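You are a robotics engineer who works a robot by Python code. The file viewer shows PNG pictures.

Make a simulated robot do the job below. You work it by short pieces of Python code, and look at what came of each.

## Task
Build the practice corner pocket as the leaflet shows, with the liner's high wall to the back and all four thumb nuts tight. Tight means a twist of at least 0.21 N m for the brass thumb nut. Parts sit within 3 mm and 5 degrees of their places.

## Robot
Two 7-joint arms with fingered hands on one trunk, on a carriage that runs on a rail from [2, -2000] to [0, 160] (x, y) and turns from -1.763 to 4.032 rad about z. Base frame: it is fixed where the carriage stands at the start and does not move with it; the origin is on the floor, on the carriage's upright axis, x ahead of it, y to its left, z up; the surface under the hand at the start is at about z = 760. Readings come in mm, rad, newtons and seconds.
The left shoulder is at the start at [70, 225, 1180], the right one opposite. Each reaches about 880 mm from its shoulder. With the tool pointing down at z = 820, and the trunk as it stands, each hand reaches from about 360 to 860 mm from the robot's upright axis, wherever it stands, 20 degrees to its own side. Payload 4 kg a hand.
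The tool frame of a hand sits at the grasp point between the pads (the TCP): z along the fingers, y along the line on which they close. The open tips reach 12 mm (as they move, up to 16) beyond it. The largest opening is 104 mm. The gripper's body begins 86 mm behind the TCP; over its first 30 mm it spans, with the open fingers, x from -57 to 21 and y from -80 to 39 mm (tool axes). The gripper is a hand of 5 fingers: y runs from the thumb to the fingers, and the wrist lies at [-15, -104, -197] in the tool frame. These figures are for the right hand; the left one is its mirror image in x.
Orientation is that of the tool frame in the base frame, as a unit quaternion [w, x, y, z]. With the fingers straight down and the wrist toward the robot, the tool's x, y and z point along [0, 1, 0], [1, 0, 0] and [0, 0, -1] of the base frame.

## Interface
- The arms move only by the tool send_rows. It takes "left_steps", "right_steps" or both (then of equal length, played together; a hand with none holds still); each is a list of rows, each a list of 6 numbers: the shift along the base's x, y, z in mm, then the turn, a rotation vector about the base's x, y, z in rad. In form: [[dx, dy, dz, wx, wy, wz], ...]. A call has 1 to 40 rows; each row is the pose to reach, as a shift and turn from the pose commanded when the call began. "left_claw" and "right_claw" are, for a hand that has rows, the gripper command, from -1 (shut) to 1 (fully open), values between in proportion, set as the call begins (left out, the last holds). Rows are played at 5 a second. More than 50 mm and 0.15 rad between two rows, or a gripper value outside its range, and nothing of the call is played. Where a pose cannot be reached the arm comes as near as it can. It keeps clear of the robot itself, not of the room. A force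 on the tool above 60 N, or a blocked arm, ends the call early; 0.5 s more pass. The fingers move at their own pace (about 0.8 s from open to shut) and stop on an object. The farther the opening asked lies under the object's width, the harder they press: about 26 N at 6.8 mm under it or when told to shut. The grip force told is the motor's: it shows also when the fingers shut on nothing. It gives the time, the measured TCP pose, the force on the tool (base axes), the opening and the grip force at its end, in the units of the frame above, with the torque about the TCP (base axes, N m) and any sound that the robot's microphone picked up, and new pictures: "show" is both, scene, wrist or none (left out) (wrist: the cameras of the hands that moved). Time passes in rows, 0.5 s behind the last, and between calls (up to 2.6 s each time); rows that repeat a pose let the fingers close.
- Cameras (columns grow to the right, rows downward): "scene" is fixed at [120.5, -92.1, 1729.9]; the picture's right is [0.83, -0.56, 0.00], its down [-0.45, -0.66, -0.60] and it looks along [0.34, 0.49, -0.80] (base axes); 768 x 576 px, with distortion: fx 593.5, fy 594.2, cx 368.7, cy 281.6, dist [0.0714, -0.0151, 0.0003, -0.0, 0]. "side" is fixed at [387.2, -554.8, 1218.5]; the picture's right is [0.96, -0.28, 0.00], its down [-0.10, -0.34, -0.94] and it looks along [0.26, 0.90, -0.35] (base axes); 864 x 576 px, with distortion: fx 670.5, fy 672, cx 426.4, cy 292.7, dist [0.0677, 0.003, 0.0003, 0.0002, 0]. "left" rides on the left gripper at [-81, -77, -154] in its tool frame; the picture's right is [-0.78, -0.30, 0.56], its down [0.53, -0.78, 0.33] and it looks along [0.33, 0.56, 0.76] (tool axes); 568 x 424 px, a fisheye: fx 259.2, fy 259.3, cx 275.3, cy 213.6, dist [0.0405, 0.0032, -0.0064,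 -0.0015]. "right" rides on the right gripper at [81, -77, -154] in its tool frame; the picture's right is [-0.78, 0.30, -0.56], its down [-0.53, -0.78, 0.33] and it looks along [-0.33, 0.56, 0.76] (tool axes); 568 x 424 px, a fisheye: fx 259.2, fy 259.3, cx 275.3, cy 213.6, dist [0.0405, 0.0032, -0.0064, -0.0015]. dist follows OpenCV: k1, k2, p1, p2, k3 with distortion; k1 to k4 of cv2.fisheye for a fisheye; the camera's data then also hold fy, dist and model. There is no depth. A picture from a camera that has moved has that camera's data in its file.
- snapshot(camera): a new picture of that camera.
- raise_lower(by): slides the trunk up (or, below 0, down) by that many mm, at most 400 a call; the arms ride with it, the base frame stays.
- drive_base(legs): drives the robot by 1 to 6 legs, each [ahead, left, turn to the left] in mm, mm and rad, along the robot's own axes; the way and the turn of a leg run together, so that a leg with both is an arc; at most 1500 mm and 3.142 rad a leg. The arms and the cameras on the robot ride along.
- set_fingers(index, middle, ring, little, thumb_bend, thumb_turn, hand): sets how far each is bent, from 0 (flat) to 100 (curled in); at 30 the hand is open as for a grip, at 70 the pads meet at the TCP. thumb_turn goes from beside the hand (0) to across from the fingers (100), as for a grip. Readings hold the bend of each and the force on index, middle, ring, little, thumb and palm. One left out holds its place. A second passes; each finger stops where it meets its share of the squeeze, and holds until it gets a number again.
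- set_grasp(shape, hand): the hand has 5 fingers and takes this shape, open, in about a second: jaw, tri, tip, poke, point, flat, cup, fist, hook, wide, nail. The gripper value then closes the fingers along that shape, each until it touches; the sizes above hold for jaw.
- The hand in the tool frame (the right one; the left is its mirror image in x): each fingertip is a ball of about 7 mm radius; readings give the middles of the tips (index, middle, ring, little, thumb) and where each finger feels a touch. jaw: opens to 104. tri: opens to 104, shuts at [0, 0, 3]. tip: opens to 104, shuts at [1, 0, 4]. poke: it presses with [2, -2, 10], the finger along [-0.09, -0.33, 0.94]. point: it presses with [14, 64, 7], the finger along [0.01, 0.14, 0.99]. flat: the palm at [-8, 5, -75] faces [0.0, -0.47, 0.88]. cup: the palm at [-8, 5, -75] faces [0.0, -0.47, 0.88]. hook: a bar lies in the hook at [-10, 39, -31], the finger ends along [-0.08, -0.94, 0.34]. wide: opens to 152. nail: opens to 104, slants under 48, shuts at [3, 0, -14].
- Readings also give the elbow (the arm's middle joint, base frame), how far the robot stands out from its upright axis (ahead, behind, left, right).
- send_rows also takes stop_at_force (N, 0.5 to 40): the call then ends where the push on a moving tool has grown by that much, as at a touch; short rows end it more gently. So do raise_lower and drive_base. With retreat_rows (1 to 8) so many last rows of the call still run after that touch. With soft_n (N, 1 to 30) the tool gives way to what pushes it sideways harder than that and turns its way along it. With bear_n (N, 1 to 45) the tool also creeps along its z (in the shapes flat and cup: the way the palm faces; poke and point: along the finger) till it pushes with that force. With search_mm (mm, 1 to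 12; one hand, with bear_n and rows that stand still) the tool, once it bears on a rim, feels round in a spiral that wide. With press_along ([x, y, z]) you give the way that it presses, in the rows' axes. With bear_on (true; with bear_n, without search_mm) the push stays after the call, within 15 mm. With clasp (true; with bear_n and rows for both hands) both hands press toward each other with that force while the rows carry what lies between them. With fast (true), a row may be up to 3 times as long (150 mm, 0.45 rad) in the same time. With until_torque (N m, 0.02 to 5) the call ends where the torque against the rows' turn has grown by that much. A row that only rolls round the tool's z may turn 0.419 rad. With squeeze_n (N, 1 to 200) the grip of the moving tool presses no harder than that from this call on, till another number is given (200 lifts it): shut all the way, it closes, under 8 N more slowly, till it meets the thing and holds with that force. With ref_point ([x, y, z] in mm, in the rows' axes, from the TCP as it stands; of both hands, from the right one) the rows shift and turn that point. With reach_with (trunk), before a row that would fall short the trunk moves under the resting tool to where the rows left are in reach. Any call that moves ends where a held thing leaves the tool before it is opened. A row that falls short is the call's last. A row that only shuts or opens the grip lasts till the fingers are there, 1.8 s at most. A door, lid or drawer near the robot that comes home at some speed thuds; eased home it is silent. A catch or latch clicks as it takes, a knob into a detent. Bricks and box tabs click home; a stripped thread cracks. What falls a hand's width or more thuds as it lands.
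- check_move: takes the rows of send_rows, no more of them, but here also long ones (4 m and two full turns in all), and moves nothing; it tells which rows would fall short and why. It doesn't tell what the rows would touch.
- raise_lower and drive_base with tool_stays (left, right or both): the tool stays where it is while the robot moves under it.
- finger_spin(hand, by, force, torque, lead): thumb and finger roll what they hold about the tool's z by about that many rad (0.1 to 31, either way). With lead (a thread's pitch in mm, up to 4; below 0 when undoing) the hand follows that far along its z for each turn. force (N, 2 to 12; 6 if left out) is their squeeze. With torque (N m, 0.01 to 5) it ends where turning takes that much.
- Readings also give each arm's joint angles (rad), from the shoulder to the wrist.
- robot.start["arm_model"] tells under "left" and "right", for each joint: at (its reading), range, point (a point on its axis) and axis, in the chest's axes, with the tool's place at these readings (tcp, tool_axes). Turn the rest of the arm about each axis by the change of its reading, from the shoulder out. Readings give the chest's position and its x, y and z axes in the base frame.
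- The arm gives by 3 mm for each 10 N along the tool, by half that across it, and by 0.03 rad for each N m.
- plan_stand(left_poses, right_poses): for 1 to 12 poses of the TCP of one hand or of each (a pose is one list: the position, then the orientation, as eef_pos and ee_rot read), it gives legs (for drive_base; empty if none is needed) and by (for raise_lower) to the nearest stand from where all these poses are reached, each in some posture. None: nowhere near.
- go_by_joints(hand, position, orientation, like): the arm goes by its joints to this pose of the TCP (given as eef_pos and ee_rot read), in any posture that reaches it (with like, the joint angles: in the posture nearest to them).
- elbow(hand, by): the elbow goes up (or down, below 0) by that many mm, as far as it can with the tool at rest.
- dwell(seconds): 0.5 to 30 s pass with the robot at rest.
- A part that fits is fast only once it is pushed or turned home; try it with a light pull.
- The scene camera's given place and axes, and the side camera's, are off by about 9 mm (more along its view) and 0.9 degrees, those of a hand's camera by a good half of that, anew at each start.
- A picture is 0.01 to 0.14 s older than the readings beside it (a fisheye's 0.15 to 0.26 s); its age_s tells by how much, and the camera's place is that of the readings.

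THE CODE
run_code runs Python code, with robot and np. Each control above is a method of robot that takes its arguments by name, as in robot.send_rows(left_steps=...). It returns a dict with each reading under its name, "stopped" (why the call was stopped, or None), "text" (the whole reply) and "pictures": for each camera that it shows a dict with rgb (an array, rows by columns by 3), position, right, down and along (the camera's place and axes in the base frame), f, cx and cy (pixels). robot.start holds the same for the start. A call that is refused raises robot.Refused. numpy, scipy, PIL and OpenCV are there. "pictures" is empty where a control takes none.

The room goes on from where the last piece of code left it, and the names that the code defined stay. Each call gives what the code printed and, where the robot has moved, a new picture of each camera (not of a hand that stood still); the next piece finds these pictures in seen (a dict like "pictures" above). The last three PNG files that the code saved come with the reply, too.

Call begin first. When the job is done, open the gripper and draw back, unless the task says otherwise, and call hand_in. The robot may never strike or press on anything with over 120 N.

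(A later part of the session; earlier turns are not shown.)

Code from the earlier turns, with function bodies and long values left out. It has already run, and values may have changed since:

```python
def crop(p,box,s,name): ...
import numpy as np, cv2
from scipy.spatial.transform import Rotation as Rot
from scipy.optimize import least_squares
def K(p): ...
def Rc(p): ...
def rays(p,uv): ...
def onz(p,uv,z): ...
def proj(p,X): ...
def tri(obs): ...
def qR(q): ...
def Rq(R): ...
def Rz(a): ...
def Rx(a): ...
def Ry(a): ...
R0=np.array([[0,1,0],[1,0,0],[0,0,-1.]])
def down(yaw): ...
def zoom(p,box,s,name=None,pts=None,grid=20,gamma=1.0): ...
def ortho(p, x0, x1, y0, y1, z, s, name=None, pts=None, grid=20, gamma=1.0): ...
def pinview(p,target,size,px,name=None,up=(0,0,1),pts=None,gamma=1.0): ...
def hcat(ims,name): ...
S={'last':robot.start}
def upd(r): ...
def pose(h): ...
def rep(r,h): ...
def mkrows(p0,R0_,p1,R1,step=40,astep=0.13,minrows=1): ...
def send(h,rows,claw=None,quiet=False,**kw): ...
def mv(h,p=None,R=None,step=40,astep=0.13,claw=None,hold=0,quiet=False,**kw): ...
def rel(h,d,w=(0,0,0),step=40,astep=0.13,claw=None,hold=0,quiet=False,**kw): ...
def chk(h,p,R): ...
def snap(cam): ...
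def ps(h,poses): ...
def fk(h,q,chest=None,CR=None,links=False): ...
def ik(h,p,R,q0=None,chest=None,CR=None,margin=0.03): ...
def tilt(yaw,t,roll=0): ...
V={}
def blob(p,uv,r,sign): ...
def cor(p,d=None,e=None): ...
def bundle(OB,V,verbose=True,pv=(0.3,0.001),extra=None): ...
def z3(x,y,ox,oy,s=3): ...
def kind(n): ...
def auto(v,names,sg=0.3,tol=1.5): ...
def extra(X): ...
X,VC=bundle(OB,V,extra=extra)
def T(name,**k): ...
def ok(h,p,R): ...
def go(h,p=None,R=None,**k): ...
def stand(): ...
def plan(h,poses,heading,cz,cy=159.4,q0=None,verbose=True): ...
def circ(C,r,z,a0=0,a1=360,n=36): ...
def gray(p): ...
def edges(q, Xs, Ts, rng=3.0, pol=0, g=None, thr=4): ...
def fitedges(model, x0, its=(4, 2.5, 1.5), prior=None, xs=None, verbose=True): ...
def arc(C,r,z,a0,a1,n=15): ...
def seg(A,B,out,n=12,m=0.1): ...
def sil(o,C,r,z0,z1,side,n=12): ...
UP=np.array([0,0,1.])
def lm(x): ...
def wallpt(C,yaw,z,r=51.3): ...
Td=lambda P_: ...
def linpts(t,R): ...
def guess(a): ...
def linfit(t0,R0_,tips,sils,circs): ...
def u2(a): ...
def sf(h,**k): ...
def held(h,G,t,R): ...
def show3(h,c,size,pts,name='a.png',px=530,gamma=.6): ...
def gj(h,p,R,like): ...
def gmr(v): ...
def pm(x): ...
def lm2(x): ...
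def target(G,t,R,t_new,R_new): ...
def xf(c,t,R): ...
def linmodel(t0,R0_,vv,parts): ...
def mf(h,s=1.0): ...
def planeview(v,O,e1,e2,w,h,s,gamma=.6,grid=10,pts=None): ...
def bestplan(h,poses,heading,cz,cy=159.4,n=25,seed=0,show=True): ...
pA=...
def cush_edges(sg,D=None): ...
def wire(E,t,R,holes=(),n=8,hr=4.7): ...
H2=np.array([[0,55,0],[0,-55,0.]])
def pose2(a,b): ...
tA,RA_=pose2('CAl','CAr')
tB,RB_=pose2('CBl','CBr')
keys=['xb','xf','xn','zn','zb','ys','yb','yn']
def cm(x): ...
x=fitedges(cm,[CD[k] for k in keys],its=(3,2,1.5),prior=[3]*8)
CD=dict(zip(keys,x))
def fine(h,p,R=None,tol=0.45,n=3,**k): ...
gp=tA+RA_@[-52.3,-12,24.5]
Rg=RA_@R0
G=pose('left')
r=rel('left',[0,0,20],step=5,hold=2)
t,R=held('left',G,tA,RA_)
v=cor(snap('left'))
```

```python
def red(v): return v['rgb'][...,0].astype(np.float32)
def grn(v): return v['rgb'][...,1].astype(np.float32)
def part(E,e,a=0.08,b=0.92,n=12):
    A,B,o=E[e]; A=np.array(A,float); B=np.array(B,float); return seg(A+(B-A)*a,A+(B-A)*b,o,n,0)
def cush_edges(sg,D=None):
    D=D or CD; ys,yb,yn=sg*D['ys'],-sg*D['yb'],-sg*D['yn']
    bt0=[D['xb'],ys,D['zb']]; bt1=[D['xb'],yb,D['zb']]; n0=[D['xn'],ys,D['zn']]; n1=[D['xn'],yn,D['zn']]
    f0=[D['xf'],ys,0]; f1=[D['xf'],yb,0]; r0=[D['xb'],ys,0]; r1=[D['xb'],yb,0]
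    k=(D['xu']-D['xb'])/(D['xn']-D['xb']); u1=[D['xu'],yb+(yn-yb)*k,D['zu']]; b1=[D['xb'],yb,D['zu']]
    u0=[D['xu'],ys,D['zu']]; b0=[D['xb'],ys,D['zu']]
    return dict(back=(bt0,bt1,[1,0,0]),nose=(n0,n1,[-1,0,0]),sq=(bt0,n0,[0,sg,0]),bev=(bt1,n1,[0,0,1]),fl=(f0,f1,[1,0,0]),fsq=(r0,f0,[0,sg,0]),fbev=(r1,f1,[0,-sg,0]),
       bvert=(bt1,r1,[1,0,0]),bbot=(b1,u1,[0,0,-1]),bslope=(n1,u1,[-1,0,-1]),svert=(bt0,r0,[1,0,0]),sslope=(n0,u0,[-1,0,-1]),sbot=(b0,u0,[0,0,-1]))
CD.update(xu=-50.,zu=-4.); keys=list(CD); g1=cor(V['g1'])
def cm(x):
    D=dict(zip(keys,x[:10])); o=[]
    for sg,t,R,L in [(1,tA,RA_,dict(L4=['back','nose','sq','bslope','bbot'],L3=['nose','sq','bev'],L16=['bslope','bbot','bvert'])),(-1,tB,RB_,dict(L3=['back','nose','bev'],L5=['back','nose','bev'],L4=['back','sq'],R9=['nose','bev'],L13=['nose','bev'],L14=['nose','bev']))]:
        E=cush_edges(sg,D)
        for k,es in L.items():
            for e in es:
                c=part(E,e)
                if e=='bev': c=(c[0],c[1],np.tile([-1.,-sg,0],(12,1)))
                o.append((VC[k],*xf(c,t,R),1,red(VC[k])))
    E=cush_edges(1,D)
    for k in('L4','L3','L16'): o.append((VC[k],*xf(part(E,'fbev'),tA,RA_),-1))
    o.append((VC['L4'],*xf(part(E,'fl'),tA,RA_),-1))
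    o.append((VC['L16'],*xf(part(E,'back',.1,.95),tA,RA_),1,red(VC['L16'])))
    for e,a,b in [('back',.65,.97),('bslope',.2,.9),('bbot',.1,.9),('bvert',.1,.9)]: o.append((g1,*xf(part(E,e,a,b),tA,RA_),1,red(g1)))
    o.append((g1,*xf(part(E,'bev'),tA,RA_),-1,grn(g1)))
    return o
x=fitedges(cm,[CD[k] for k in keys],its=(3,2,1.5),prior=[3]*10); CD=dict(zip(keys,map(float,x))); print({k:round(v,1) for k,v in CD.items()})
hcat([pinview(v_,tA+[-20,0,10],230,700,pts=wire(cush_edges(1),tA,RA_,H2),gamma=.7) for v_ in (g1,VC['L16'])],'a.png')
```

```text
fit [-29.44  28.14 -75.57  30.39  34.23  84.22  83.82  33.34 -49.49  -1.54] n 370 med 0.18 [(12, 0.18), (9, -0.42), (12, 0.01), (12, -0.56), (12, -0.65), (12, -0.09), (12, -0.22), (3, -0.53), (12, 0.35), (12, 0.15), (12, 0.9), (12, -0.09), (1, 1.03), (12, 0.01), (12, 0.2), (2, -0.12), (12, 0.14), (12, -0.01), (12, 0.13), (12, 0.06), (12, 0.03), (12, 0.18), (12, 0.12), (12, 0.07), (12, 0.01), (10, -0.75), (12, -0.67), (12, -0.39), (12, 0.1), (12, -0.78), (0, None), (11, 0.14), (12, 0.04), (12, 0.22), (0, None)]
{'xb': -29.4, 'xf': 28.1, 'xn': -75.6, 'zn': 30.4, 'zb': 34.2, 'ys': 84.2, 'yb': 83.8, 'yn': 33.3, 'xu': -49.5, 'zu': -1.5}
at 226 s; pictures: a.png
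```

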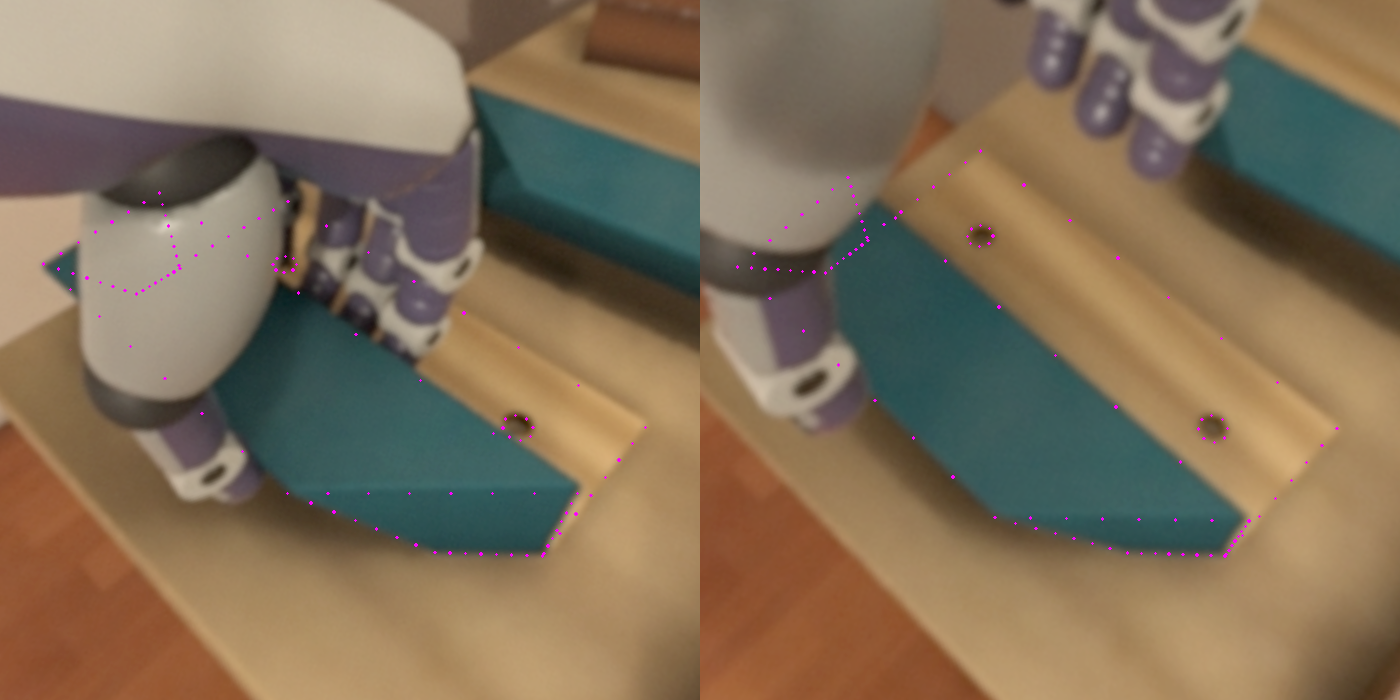

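```python
CD.update(zb=36.5,xb=-28.7)
x=fitedges(cm,[CD[k] for k in keys],its=(2.5,2,1.5),prior=[3]*10); CD=dict(zip(keys,map(float,x))); print({k:round(v,1) for k,v in CD.items()})
ST={k:X[k].copy() for k in('S1','S2','S3','S4')}
# ideal stud pattern: 110 apart, square corner
def pat(x):
    R=Rz(x[2]); a=x[3]; return np.array([[0,a+110,0],[0,a,0],[-a,0,0],[-a-110,0,0]])@R.T+[x[0],x[1],920]
s=least_squares(lambda x:((pat(x)-np.array([X[k] for k in ST]))[:,:2]*np.array([.5,1,1.5,1.5])[:,None]).ravel(),[814,389,12.3,135.7]); print(s.x,s.fun)
ST=dict(zip(ST,pat(s.x))); BY=s.x[2]; print(ST)
mid12=(ST['S1']+ST['S2'])/2; mid34=(ST['S3']+ST['S4'])/2
p1,R1=pose('left')
go('left',[p1[0],p1[1],960],R1,step=20)
pt,Rt=target(G,tA,RA_,mid12+[0,0,35],Rz(BY))
go('left',[620,720,985],down(5),step=25); r=go('left',pt,Rt,step=25,hold=2); print(r['left_fingertips'],r['left_elbow'])
t,R=held('left',G,tA,RA_); vv=show3('left',t+[-20,0,0],230,np.r_[wire(cush_edges(1),t,R,H2),[ST['S1'],ST['S2']]],gamma=.7)
```

```text
fit [-29.44  28.14 -75.54  30.54  34.21  84.19  83.83  33.3  -49.55  -1.58] n 371 med 0.18 [(12, 0.17), (9, -0.44), (12, 0.02), (12, -0.59), (12, -0.64), (12, -0.09), (12, -0.21), (3, -0.57), (12, 0.32), (12, 0.14), (12, 0.9), (12, -0.1), (2, 0.71), (12, 0.0), (12, 0.19), (2, -0.18), (12, 0.14), (11, 0.08), (12, 0.11), (12, 0.04), (12, 0.04), (12, 0.18), (12, 0.12), (12, 0.06), (12, 0.02), (10, -0.75), (12, -0.67), (12, -0.39), (12, 0.1), (12, -0.81), (0, None), (12, 0.17), (12, 0.04), (12, 0.22), (0, None)]
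{'xb': -29.4, 'xf': 28.1, 'xn': -75.5, 'zn': 30.5, 'zb': 34.2, 'ys': 84.2, 'yb': 83.8, 'yn': 33.3, 'xu': -49.6, 'zu': -1.6}
[814.04 389.46  12.37 135.56] [-0.17  0.1   0.14 -0.08 -0.12  0.03  0.09 -0.01]
{'S1': array([761.43, 629.32, 920.  ]), 'S2': array([784.99, 521.88, 920.  ]), 'S3': array([681.62, 360.42, 920.  ]), 'S4': array([574.17, 336.85, 920.  ])}
t=228.2 left p=[525.6 882.5 960.6] yaw,ry,rx=[-0.81 -0.24  0.24] F=[-0.7 -0.6 -2.6] T=[-0.06  0.    0.  ] w=39.9 g=13.5 ff=[6.7, 3.8, 2.2, 0.2, 11.0, 0.0] stop=None
   > left joints allow a turn about the tool's z of: [0.349, -2.618]
t=230.4 left p=[620.6 719.3 983.8] yaw,ry,rx=[4.94 0.   0.  ] F=[-0.3  0.2 -2.6] T=[-0.06  0.04  0.02] w=39.5 g=12.7 ff=[6.8, 3.9, 2.1, 0.1, 10.8, 0.0] stop=None
   > left joints allow a turn about the tool's z of: [1.222, -1.92]
t=232.6 left p=[725.5 552.7 981.2] yaw,ry,rx=[12.02 -0.3   0.54] F=[-0.2 -1.3 -1.7] T=[-0.07 -0.01 -0.02] w=39.7 g=12.3 ff=[6.6, 3.8, 2.0, 0.1, 10.4, 0.0] stop=None
   > left joints allow a turn about the tool's z of: [1.571, -2.094]
[[-6.5, 26.8, 4.5], [10.7, 27.0, 4.0], [27.6, 26.5, -0.4], [42.6, 22.8, -13.2], [-0.5, -26.6, 1.9]] [315.3, 634.8, 1132.0]
at 233 s; pictures: scene, left, side, a.png
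```

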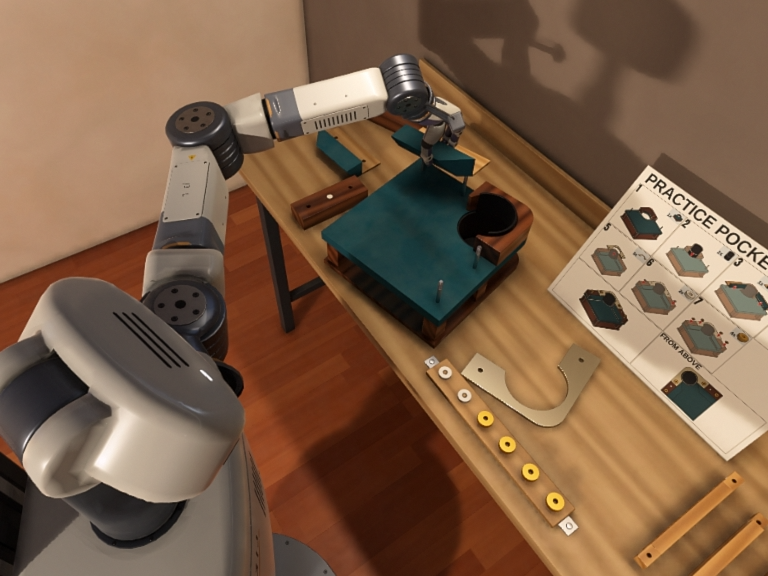

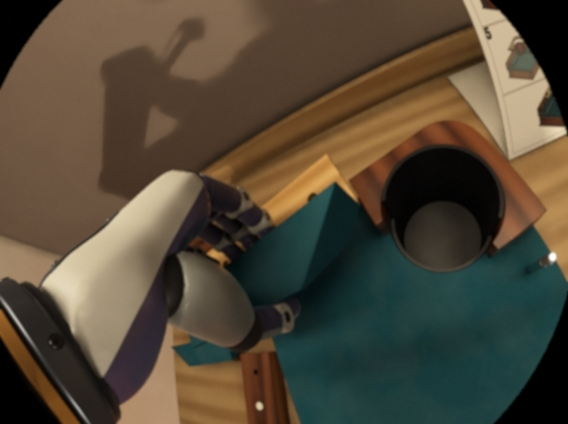

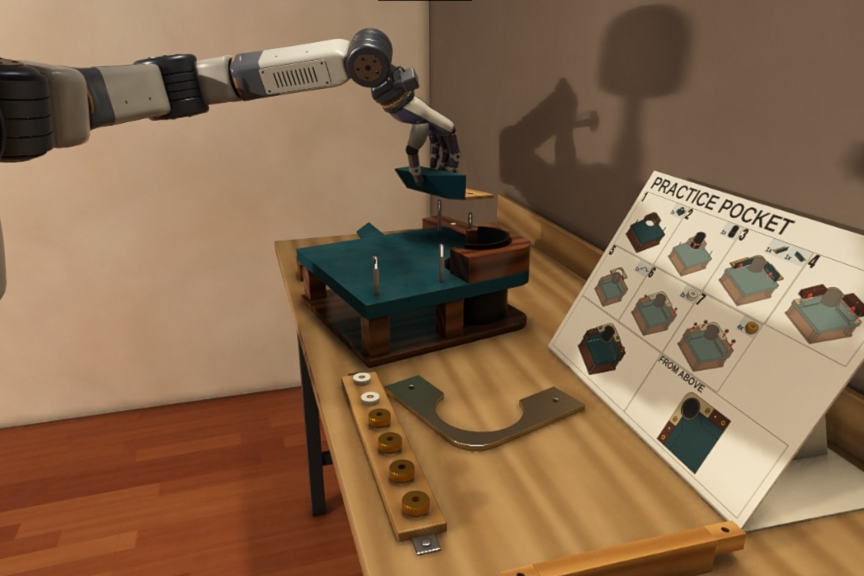

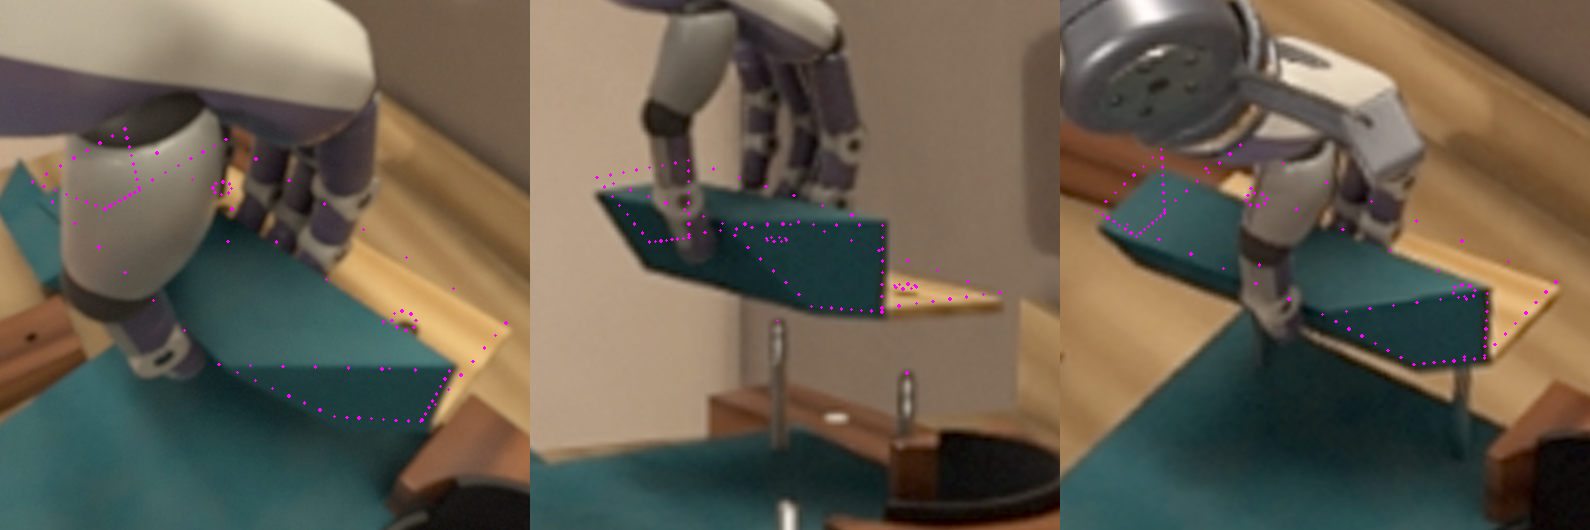

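```python
def pv2uv(v,tg,size,px,x,y):
    o=np.array(v['position'],float); t=np.array(tg,float); a=t-o; a/=np.linalg.norm(a); r=np.cross(a,UP); r/=np.linalg.norm(r); dn=np.cross(a,r)
    return proj(v,t+((x%px)/px-.5)*size*r+(y/px-.5)*size*dn)[0]
def pnp(t0,R0_,obs):
    def f(x):
        R=Rot.from_rotvec(x[3:]).as_matrix()@R0_
        return np.concatenate([(proj(v,R@np.array(P_)+x[:3])[0]-uv)*np.linalg.norm(t0-v['position'])/v['f'] for v,P_,uv in obs])
    s=least_squares(f,np.r_[t0,0,0,0],loss='soft_l1'); print('pnp res mm',np.linalg.norm(s.fun.reshape(-1,2),axis=1))
    return s.x[:3],Rot.from_rotvec(s.x[3:]).as_matrix()@R0_
_ce=cush_edges
def cush_edges(sg,D=None):
    E=_ce(sg,D); E['under']=(E['sslope'][1],E['bslope'][1],[0,0,-1]); return E
CD.update(zb=35.5,zu=-4.,xb=-29)
E=cush_edges(1); cn=dict(bt1=E['back'][1],bt0=E['back'][0],b1=E['bbot'][0],n0=E['nose'][0],n1=E['nose'][1],u0=E['sslope'][1],f1=E['fl'][1])
tg=t+[-20,0,0]
pk=[('bt1',455,367),('bt1',887,220),('bt1',1490,290),('b1',887,318),('b1',1488,363),('n0',595,193),('n0',1099,228),('u0',644,267),('u0',1133,264),('f1',511,326),('f1',1003,298),('f1',1559,290),('bt0',1160,168)]
tf,Rf=pnp(t,R,[(vv[x//530],cn[n],pv2uv(vv[x//530],tg,230,530,x,y)) for n,x,y in pk])
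def eul(R): return Rot.from_matrix(R).as_euler('ZYX',degrees=True)
print(tf,eul(Rf))
LA=[(0,'back',.65,.97,1,red),(0,'bev',.4,.95,1,grn),(0,'bvert',.1,.8,1,red),(0,'fl',.7,.95,-1,gray),(0,'fbev',.55,.95,-1,gray),
(1,'sslope',.1,.9,1,red),(1,'under',.05,.9,1,red),(1,'bvert',.05,.5,1,red),(1,'sq',.45,.95,1,red),(1,'back',.88,.98,1,red),(1,'fl',.4,.95,-1,gray),(1,'bev',.05,.6,1,grn),
(2,'back',.7,.97,1,red),(2,'bvert',.1,.9,1,red),(2,'sq',.1,.9,1,red),(2,'sslope',.1,.9,1,red),(2,'bev',.1,.9,1,grn),(2,'nose',.05,.55,-1,grn),(2,'fl',.65,.95,-1,gray),(2,'fbev',.3,.95,-1,gray)]
def emodel(E,R0_,vv,L):
    def m(x):
        t=x[:3]; R=Rot.from_rotvec(x[3:6]).as_matrix()@R0_; E_=E(x) if callable(E) else E
        return [(vv[k],*xf(part(E_,e,a,b),t,R),pol,ch(vv[k])) for k,e,a,b,pol,ch in L]
    return m
def joint(x):
    return emodel(lambda x:cush_edges(1,dict(zip(keys,x[6:]))),Rf,vv,LA)(x)+cm(x[6:])[:-5]
x=fitedges(joint,np.r_[tf,0,0,0,[CD[k] for k in keys]],its=(2.5,1.5,1.2),prior=[5,5,5,.1,.1,.1]+[2]*10)
CD=dict(zip(keys,map(float,x[6:]))); tf=x[:3]; Rf=Rot.from_rotvec(x[3:6]).as_matrix()@Rf; print(tf,eul(Rf),H2@Rf.T+tf)
hcat([pinview(v,tg,230,530,pts=wire(cush_edges(1),tf,Rf,H2),gamma=.7) for v in vv],'a.png')
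```

```text
pnp res mm [0.54 0.54 0.91 0.66 1.04 0.92 0.94 0.25 2.28 1.85 0.87 1.44 0.72]
[771.01 574.17 951.93] [13.4   2.6  -3.07]
fit [771.06 573.65 952.26  -0.02   0.02  -0.   -29.13  28.55 -75.64  30.09  33.97  84.38  84.32  33.36 -50.88  -5.49] n 552 med 0.17 [(9, -0.35), (12, 0.16), (12, 0.22), (12, -0.18), (12, -0.39), (12, -0.01), (12, -0.1), (12, -0.01), (12, -0.37), (12, 0.44), (10, 0.34), (12, -0.08), (12, 0.02), (12, 0.32), (11, 0.21), (12, -0.28), (12, -0.32), (12, 0.03), (12, -0.03), (12, -0.14), (12, 0.33), (10, -0.23), (12, -0.0), (12, -0.0), (12, -0.02), (12, -0.08), (12, -0.23), (3, -0.34), (4, 0.61), (7, 0.81), (2, 1.12), (12, 0.03), (2, 0.66), (12, 0.07), (12, 0.32), (2, 0.06), (12, 0.13), (11, 0.13), (12, 0.19), (12, 0.1), (12, -0.02), (12, 0.19), (12, 0.06), (12, 0.08), (12, -0.03), (10, -0.32), (12, -0.29), (12, 0.09), (11, 0.26), (12, -0.54)]
[771.06 573.65 952.26] [13.11  3.75 -3.7 ] [[758.38 627.06 948.72]
 [783.73 520.25 955.81]]
at 233 s; pictures: a.png
```

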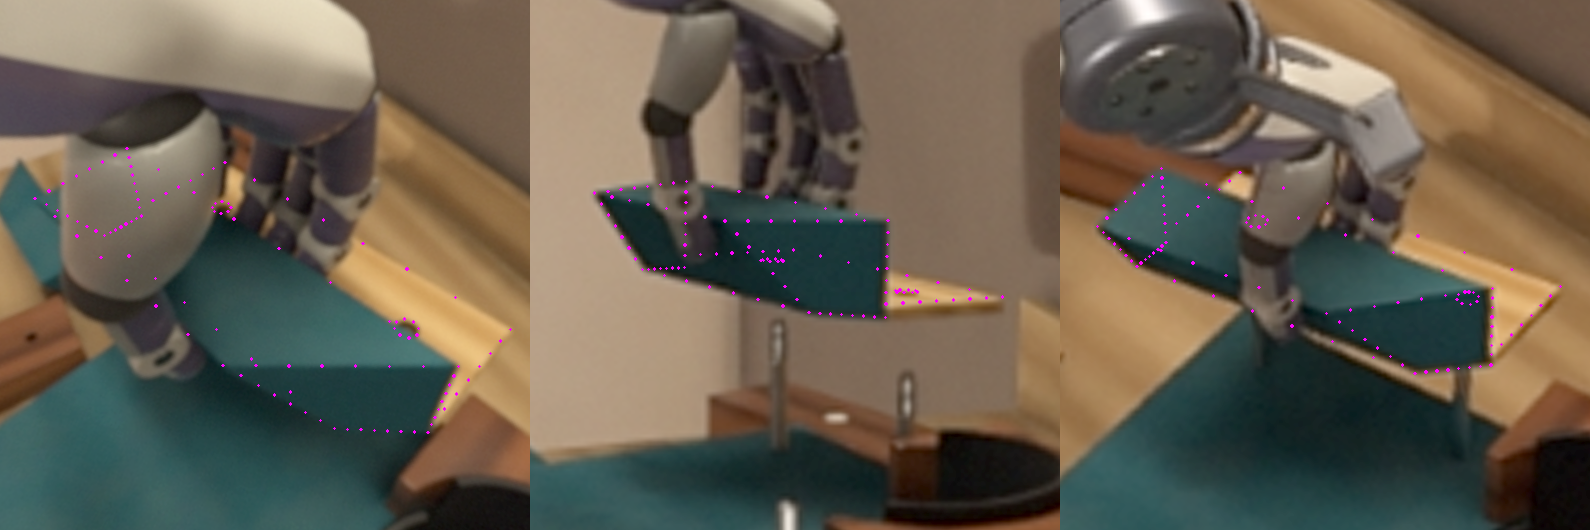

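```python
G=pose('left'); tl,Rl=tf.copy(),Rf.copy()
pt,Rt=target(G,tl,Rl,mid12+[0,0,10],Rz(BY)); go('left',pt,Rt,step=6,astep=.03,hold=1); fine('left',pt,Rt)
def refit(h,E,L,holes,studs,draw=True,its=(2.5,1.5,1.2),off=(-20,0,0),size=230):
    global G,tl,Rl,vv
    t,R=held(h,G,tl,Rl); vv=[cor(snap(k)) for k in (h,'side','scene')]
    x=fitedges(emodel(E,R,vv,L),np.r_[t,0,0,0],its=its,prior=[3,3,3,.05,.05,.05])
    tl=x[:3]; Rl=Rot.from_rotvec(x[3:6]).as_matrix()@R; G=pose(h)
    print('moved in grip',tl-t,np.degrees(x[3:6]),'eul',eul(Rl)); print('holes - studs',(holes@Rl.T+tl-np.array(studs)).round(1).tolist())
    if draw: hcat([pinview(v,tl+Rl@np.array(off),size,530,pts=np.r_[wire(E,tl,Rl,holes),studs],gamma=.7) for v in vv],'a.png')
refit('left',cush_edges(1),LA,H2,[ST['S1'],ST['S2']])
```

```text
t=234.3 left p=[727.3 551.5 953. ] yaw,ry,rx=[11.32 -3.98  4.01] F=[ 0.4  0.  -1.9] T=[-0.04 -0.01  0.04] w=38.9 g=8.4 ff=[4.8, 3.0, 1.2, 0.1, 7.8, 0.0] stop=None
   > left joints allow a turn about the tool's z of: [1.745, -2.443]
fine 2 [ 0.61  0.54 -0.46] [-0.21 -0.13 -0.13]
fit [773.63 577.65 929.19  -0.03  -0.01   0.02] n 235 med 0.19 [(8, -0.25), (12, 0.05), (12, 0.34), (12, -0.14), (12, -0.28), (12, 0.03), (12, 0.08), (12, -0.15), (12, -0.25), (10, 0.41), (10, 0.15), (12, -0.17), (12, 0.02), (12, 0.11), (9, 0.2), (12, -0.38), (12, 0.09), (12, -0.04), (12, 0.06), (12, -0.4)]
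moved in grip [-0.3   1.7  -0.38] [-1.6  -0.53  0.95] eul [13.2  -0.24 -1.91]
holes - studs [[-0.3, 1.8, 7.4], [1.2, 2.3, 11.0]]
at 236 s; pictures: scene, left, side, a.png
```

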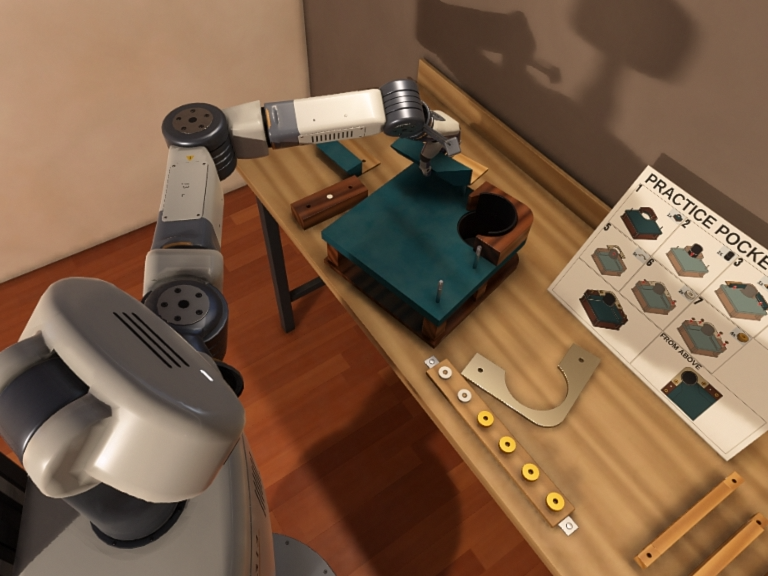

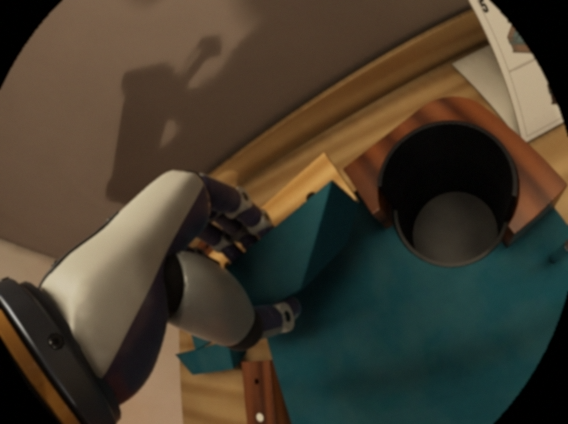

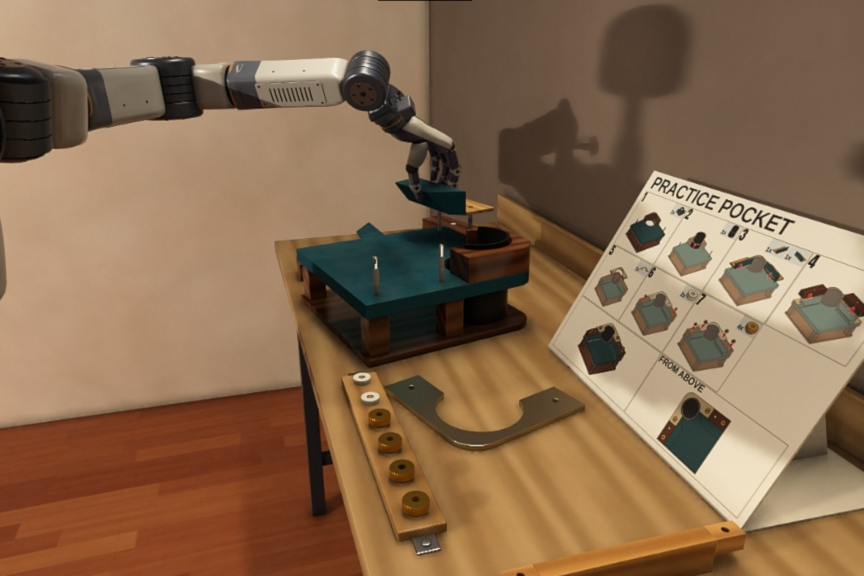

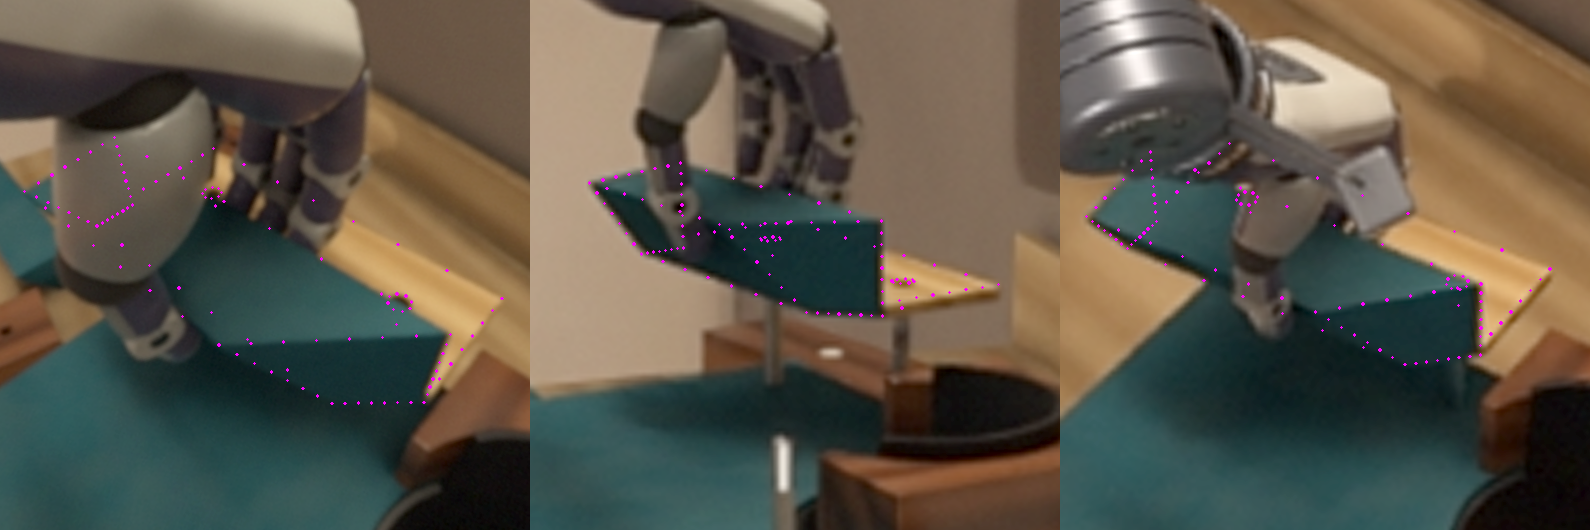

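```python
r=send('left',[[0]*6]*4,claw=-0.7,squeeze_n=16); print(r['left_fingertips'])
refit('left',cush_edges(1),LA,H2,[ST['S1'],ST['S2']],draw=False)
for i in range(2):
    pt,Rt=target(G,tl,Rl,mid12+[0,0,9],Rz(BY)); fine('left',pt,Rt,n=2)
    refit('left',cush_edges(1),LA,H2,[ST['S1'],ST['S2']])
rep(S['last'],'left')
```

```text
t=237.4 left p=[726.8 553.7 954.5] yaw,ry,rx=[10.9  -3.98  4.18] F=[-0.3 -0.7 -1.4] T=[-0.05  0.02 -0.03] w=38.9 g=15.7 ff=[8.9, 5.2, 2.1, 0.0, 13.8, 0.1] stop=None
   > left joints allow a turn about the tool's z of: [1.745, -2.269]
[[-5.6, 26.1, 4.1], [11.0, 25.9, 4.6], [27.5, 26.6, 0.2], [43.4, 22.5, -12.3], [-0.8, -25.7, 2.9]]
fit [773.65 577.01 928.27   0.     0.02  -0.01] n 235 med 0.18 [(8, -0.27), (12, 0.05), (12, 0.4), (12, -0.13), (12, -0.29), (12, 0.02), (12, 0.1), (12, -0.18), (12, -0.27), (12, 0.31), (10, 0.09), (12, -0.18), (12, 0.06), (12, 0.09), (8, 0.26), (12, -0.34), (11, 0.1), (12, -0.07), (12, 0.08), (12, -0.38)]
moved in grip [-0.13 -0.58 -0.87] [ 0.05  1.25 -0.72] eul [12.49  1.03 -1.49]
holes - studs [[0.3, 1.4, 6.8], [0.6, 1.5, 9.7]]
fine 1 [-0.59  0.05 -0.57] [ 0.42  0.17 -0.22]
fit [772.8  575.02 929.14  -0.    -0.    -0.  ] n 230 med 0.20 [(8, -0.35), (12, 0.07), (12, 0.12), (12, -0.09), (12, -0.42), (12, -0.05), (12, -0.01), (12, 0.13), (12, -0.24), (8, 0.5), (11, 0.3), (12, 0.31), (11, -0.21), (12, 0.19), (7, 0.06), (12, -0.49), (11, -0.27), (12, 0.01), (12, -0.15), (12, 0.03)]
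moved in grip [ 0.17 -0.64  0.68] [-0.28 -0.07 -0.15] eul [12.    0.07  0.15]
holes - studs [[-0.1, -0.5, 9.3], [-0.8, -0.7, 9.0]]
fine 1 [ 0.99  0.46 -0.13] [-0.13  0.14 -0.05]
fit [773.98 576.67 928.13   0.     0.     0.  ] n 228 med 0.15 [(8, -0.33), (12, -0.03), (12, 0.26), (12, -0.07), (12, -0.38), (12, 0.0), (12, 0.15), (12, -0.09), (12, -0.28), (10, 0.32), (10, 0.02), (12, 0.08), (11, 0.07), (12, 0.11), (4, 0.37), (12, -0.5), (11, 0.03), (12, -0.15), (12, 0.03), (12, -0.26)]
moved in grip [-0.18  0.7  -0.57] [0.24 0.16 0.09] eul [12.41  0.27  0.18]
holes - studs [[0.7, 1.1, 8.3], [0.8, 1.1, 8.0]]
t=240.0 left p=[726.9 552.5 953.1] yaw,ry,rx=[10.73 -4.79  5.9 ] F=[-0.4  0.7 -2.1] T=[-0.08  0.06  0.01] w=38.9 g=16.2 ff=[9.0, 5.2, 2.0, 0.1, 13.7, 0.0] stop=None
   > left joints allow a turn about the tool's z of: [1.92, -2.443]
at 240 s; pictures: scene, side, a.png
```

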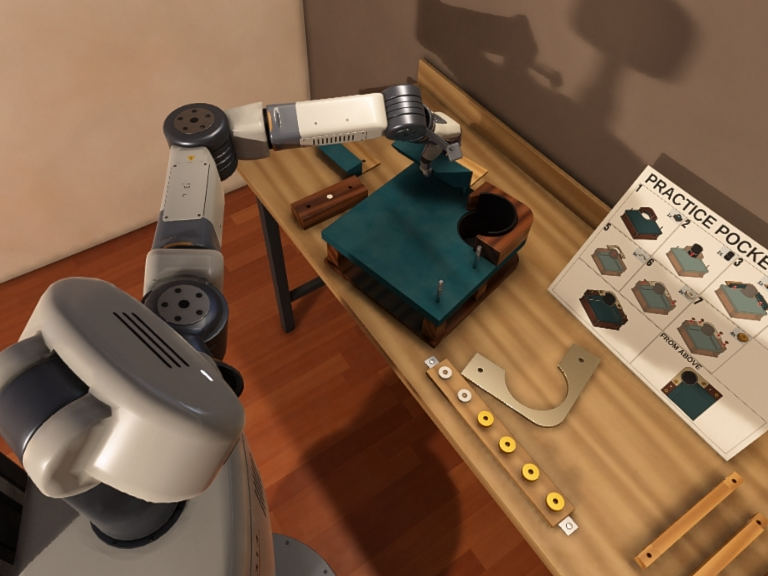

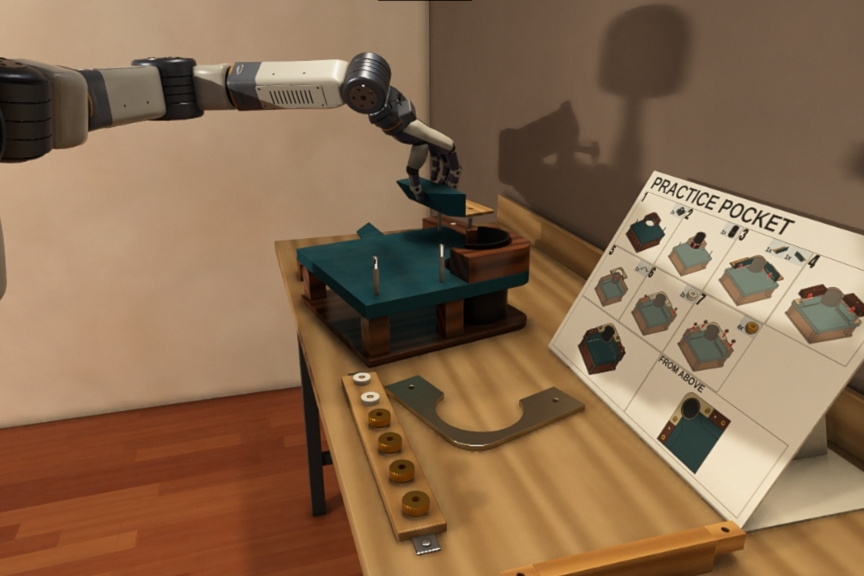

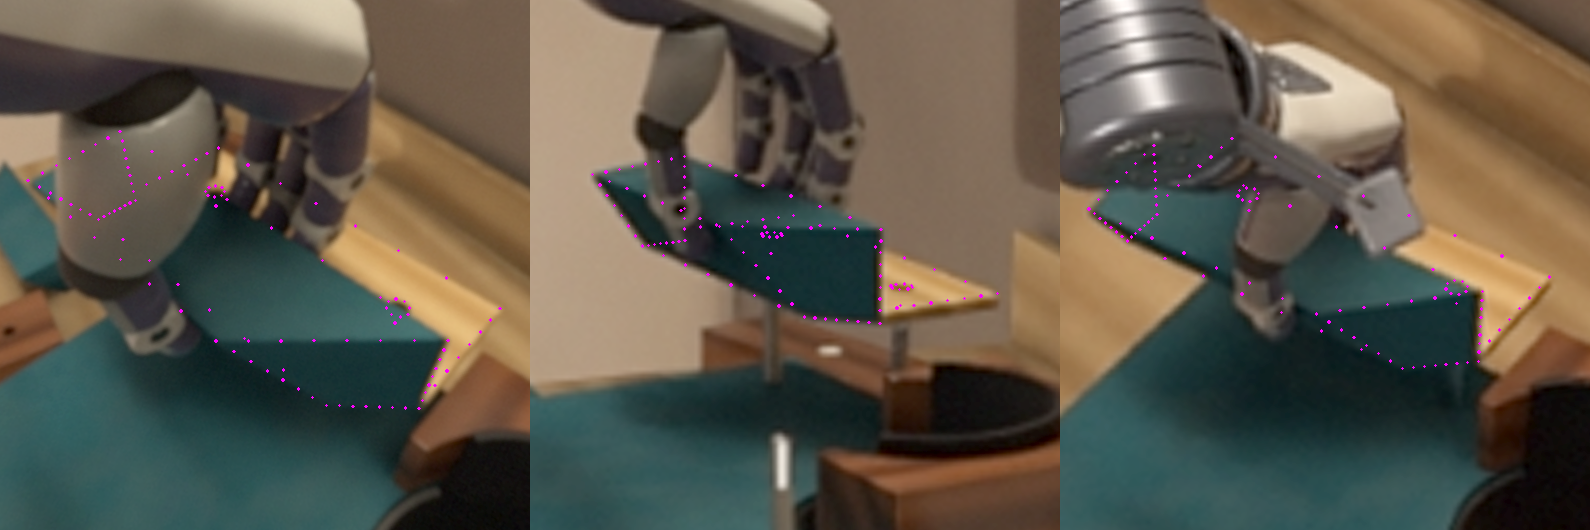

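```python
rows=[[-0.6,-0.8,-z,0,0,0] for z in np.arange(1,15,1.0)]
r=send('left',rows,stop_at_force=2.5); mf('left')
refit('left',cush_edges(1),LA,H2,[ST['S1'],ST['S2']])
```

```text
t=243.4 left p=[725.7 551.4 937.8] yaw,ry,rx=[10.73 -4.79  5.9 ] F=[ 0.8  0.  -2.9] T=[-0.07 -0.02 -0.05] w=38.7 g=15.6 ff=[8.7, 5.6, 2.3, 0.0, 13.6, 0.0] stop=None
   > left joints allow a turn about the tool's z of: [1.92, -2.443]
  mean F [0.65, 0.41, -1.89] T [-0.04, -0.02, -0.01] p [725.9, 551.2, 937.8]
fit [772.76 575.94 914.32   0.    -0.01  -0.  ] n 207 med 0.15 [(0, None), (0, None), (12, 0.2), (12, -0.64), (12, -0.18), (12, -0.01), (12, 0.07), (12, -0.07), (12, -0.15), (9, 0.47), (10, 0.43), (12, -0.1), (9, 0.04), (12, -0.01), (5, -0.02), (12, -0.43), (12, -0.06), (12, 0.11), (12, 0.24), (12, -0.35)]
moved in grip [-0.21  0.57  1.48] [ 0.03 -0.3  -0.21] eul [12.21 -0.03  0.14]
holes - studs [[-0.3, 0.4, -5.5], [-0.6, 0.3, -5.8]]
at 244 s; pictures: scene, left, side, a.png
```

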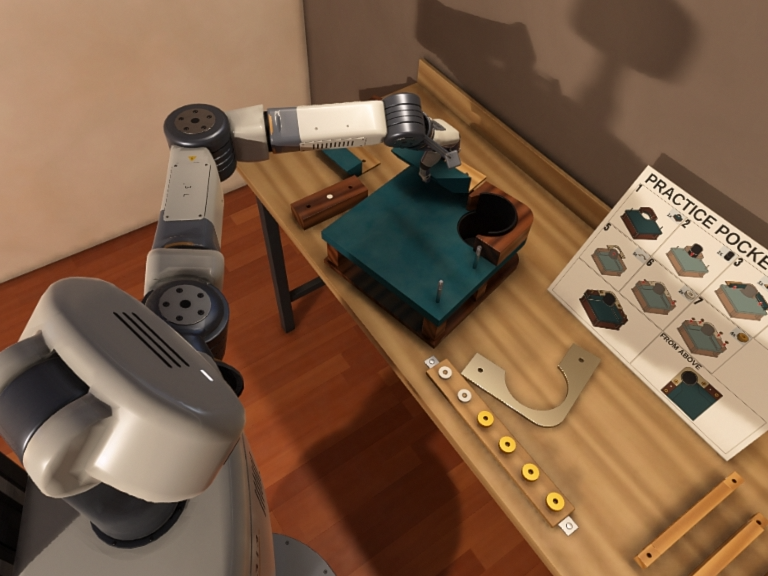

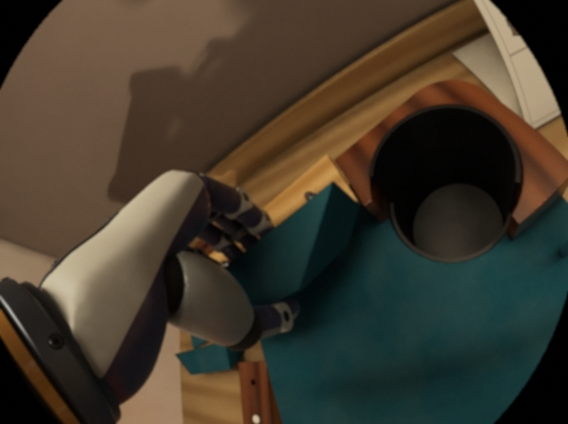

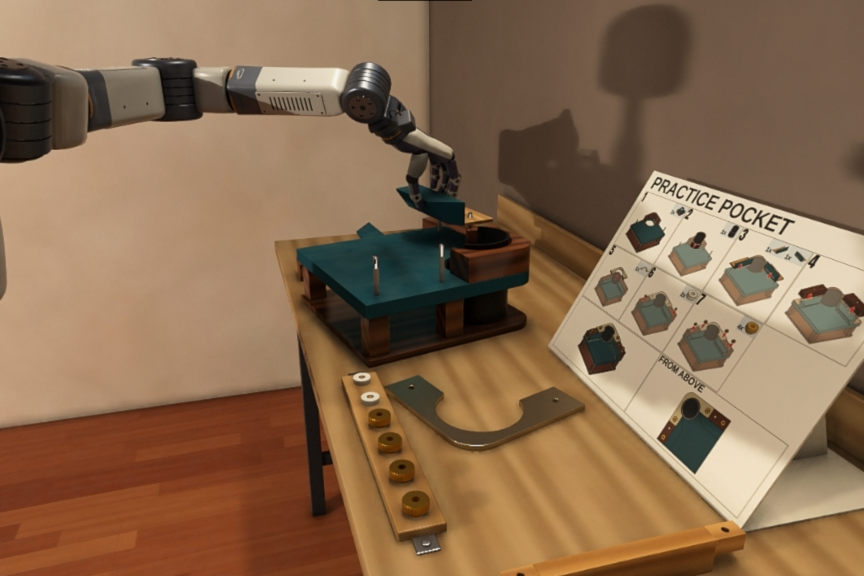

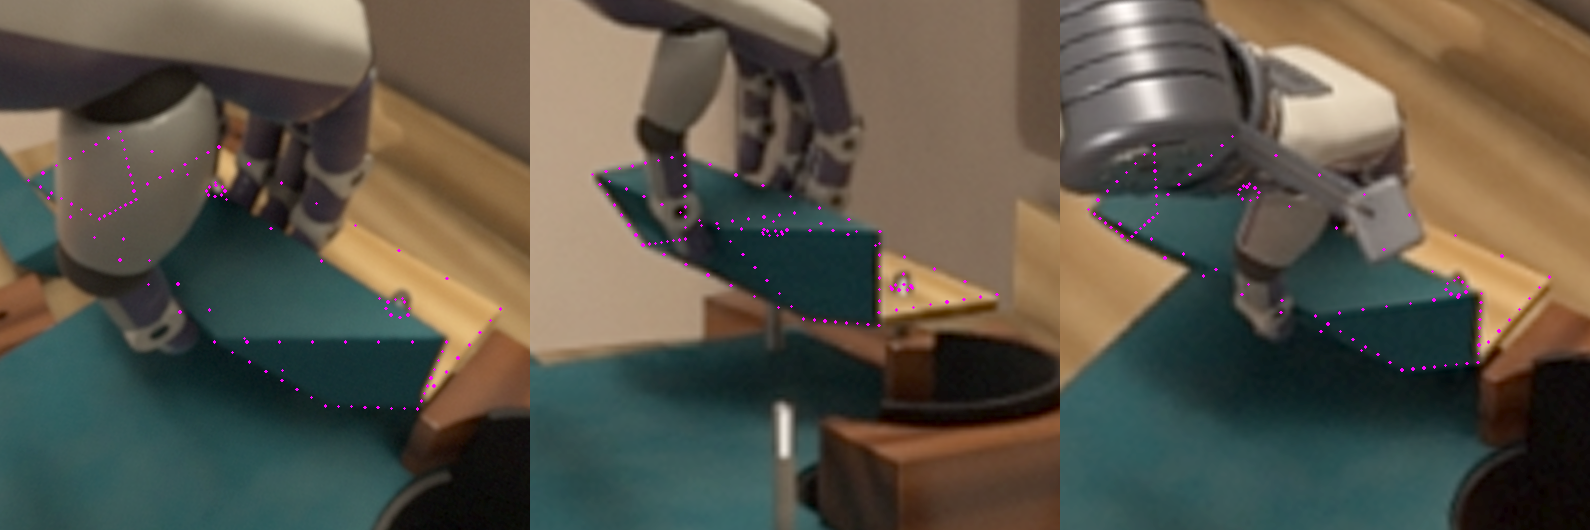

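```python
rows=[[0.3,0,-z,0,0,0] for z in np.arange(3,55,3.0)]
r=send('left',rows,stop_at_force=4); mf('left'); print(r['left_fingertips'])
print(held('left',G,tl,Rl)[0])
t,R=held('left',G,tl,Rl); vv=show3('left',t+[-20,0,0],230,np.r_[wire(cush_edges(1),t,R,H2),[ST['S1'],ST['S2']]],gamma=.7)
```

```text
t=246.0 left p=[726.4 552.2 929.6] yaw,ry,rx=[10.8  -5.2   5.79] F=[ 0.7  3.5 -0.2] T=[-0.11 -0.05 -0.05] w=37.7 g=16.1 ff=[9.3, 5.3, 1.5, 0.0, 14.1, 0.0] stop=stopped in row 6 (left hand): the force on the tool changed by as much as was asked; the commanded pose now lies on the row's line, as far along as the tool got
   > left joints allow a turn about the tool's z of: [1.92, -2.443]
   > stopped in row 6 (left hand): the force on the tool changed by as much as was asked; the commanded pose now lies on the row's line, as far along as the tool got
  mean F [-0.71, 2.52, -0.84] T [-0.05, -0.05, -0.03] p [726.5, 552.2, 929.7]
[[-5.6, 26.1, 4.1], [10.6, 26.0, 2.6], [26.9, 25.8, -0.5], [43.4, 22.5, -12.3], [-0.4, -27.6, 3.6]]
[773.44 577.07 906.5 ]
at 247 s; pictures: scene, left, side, a.png
```

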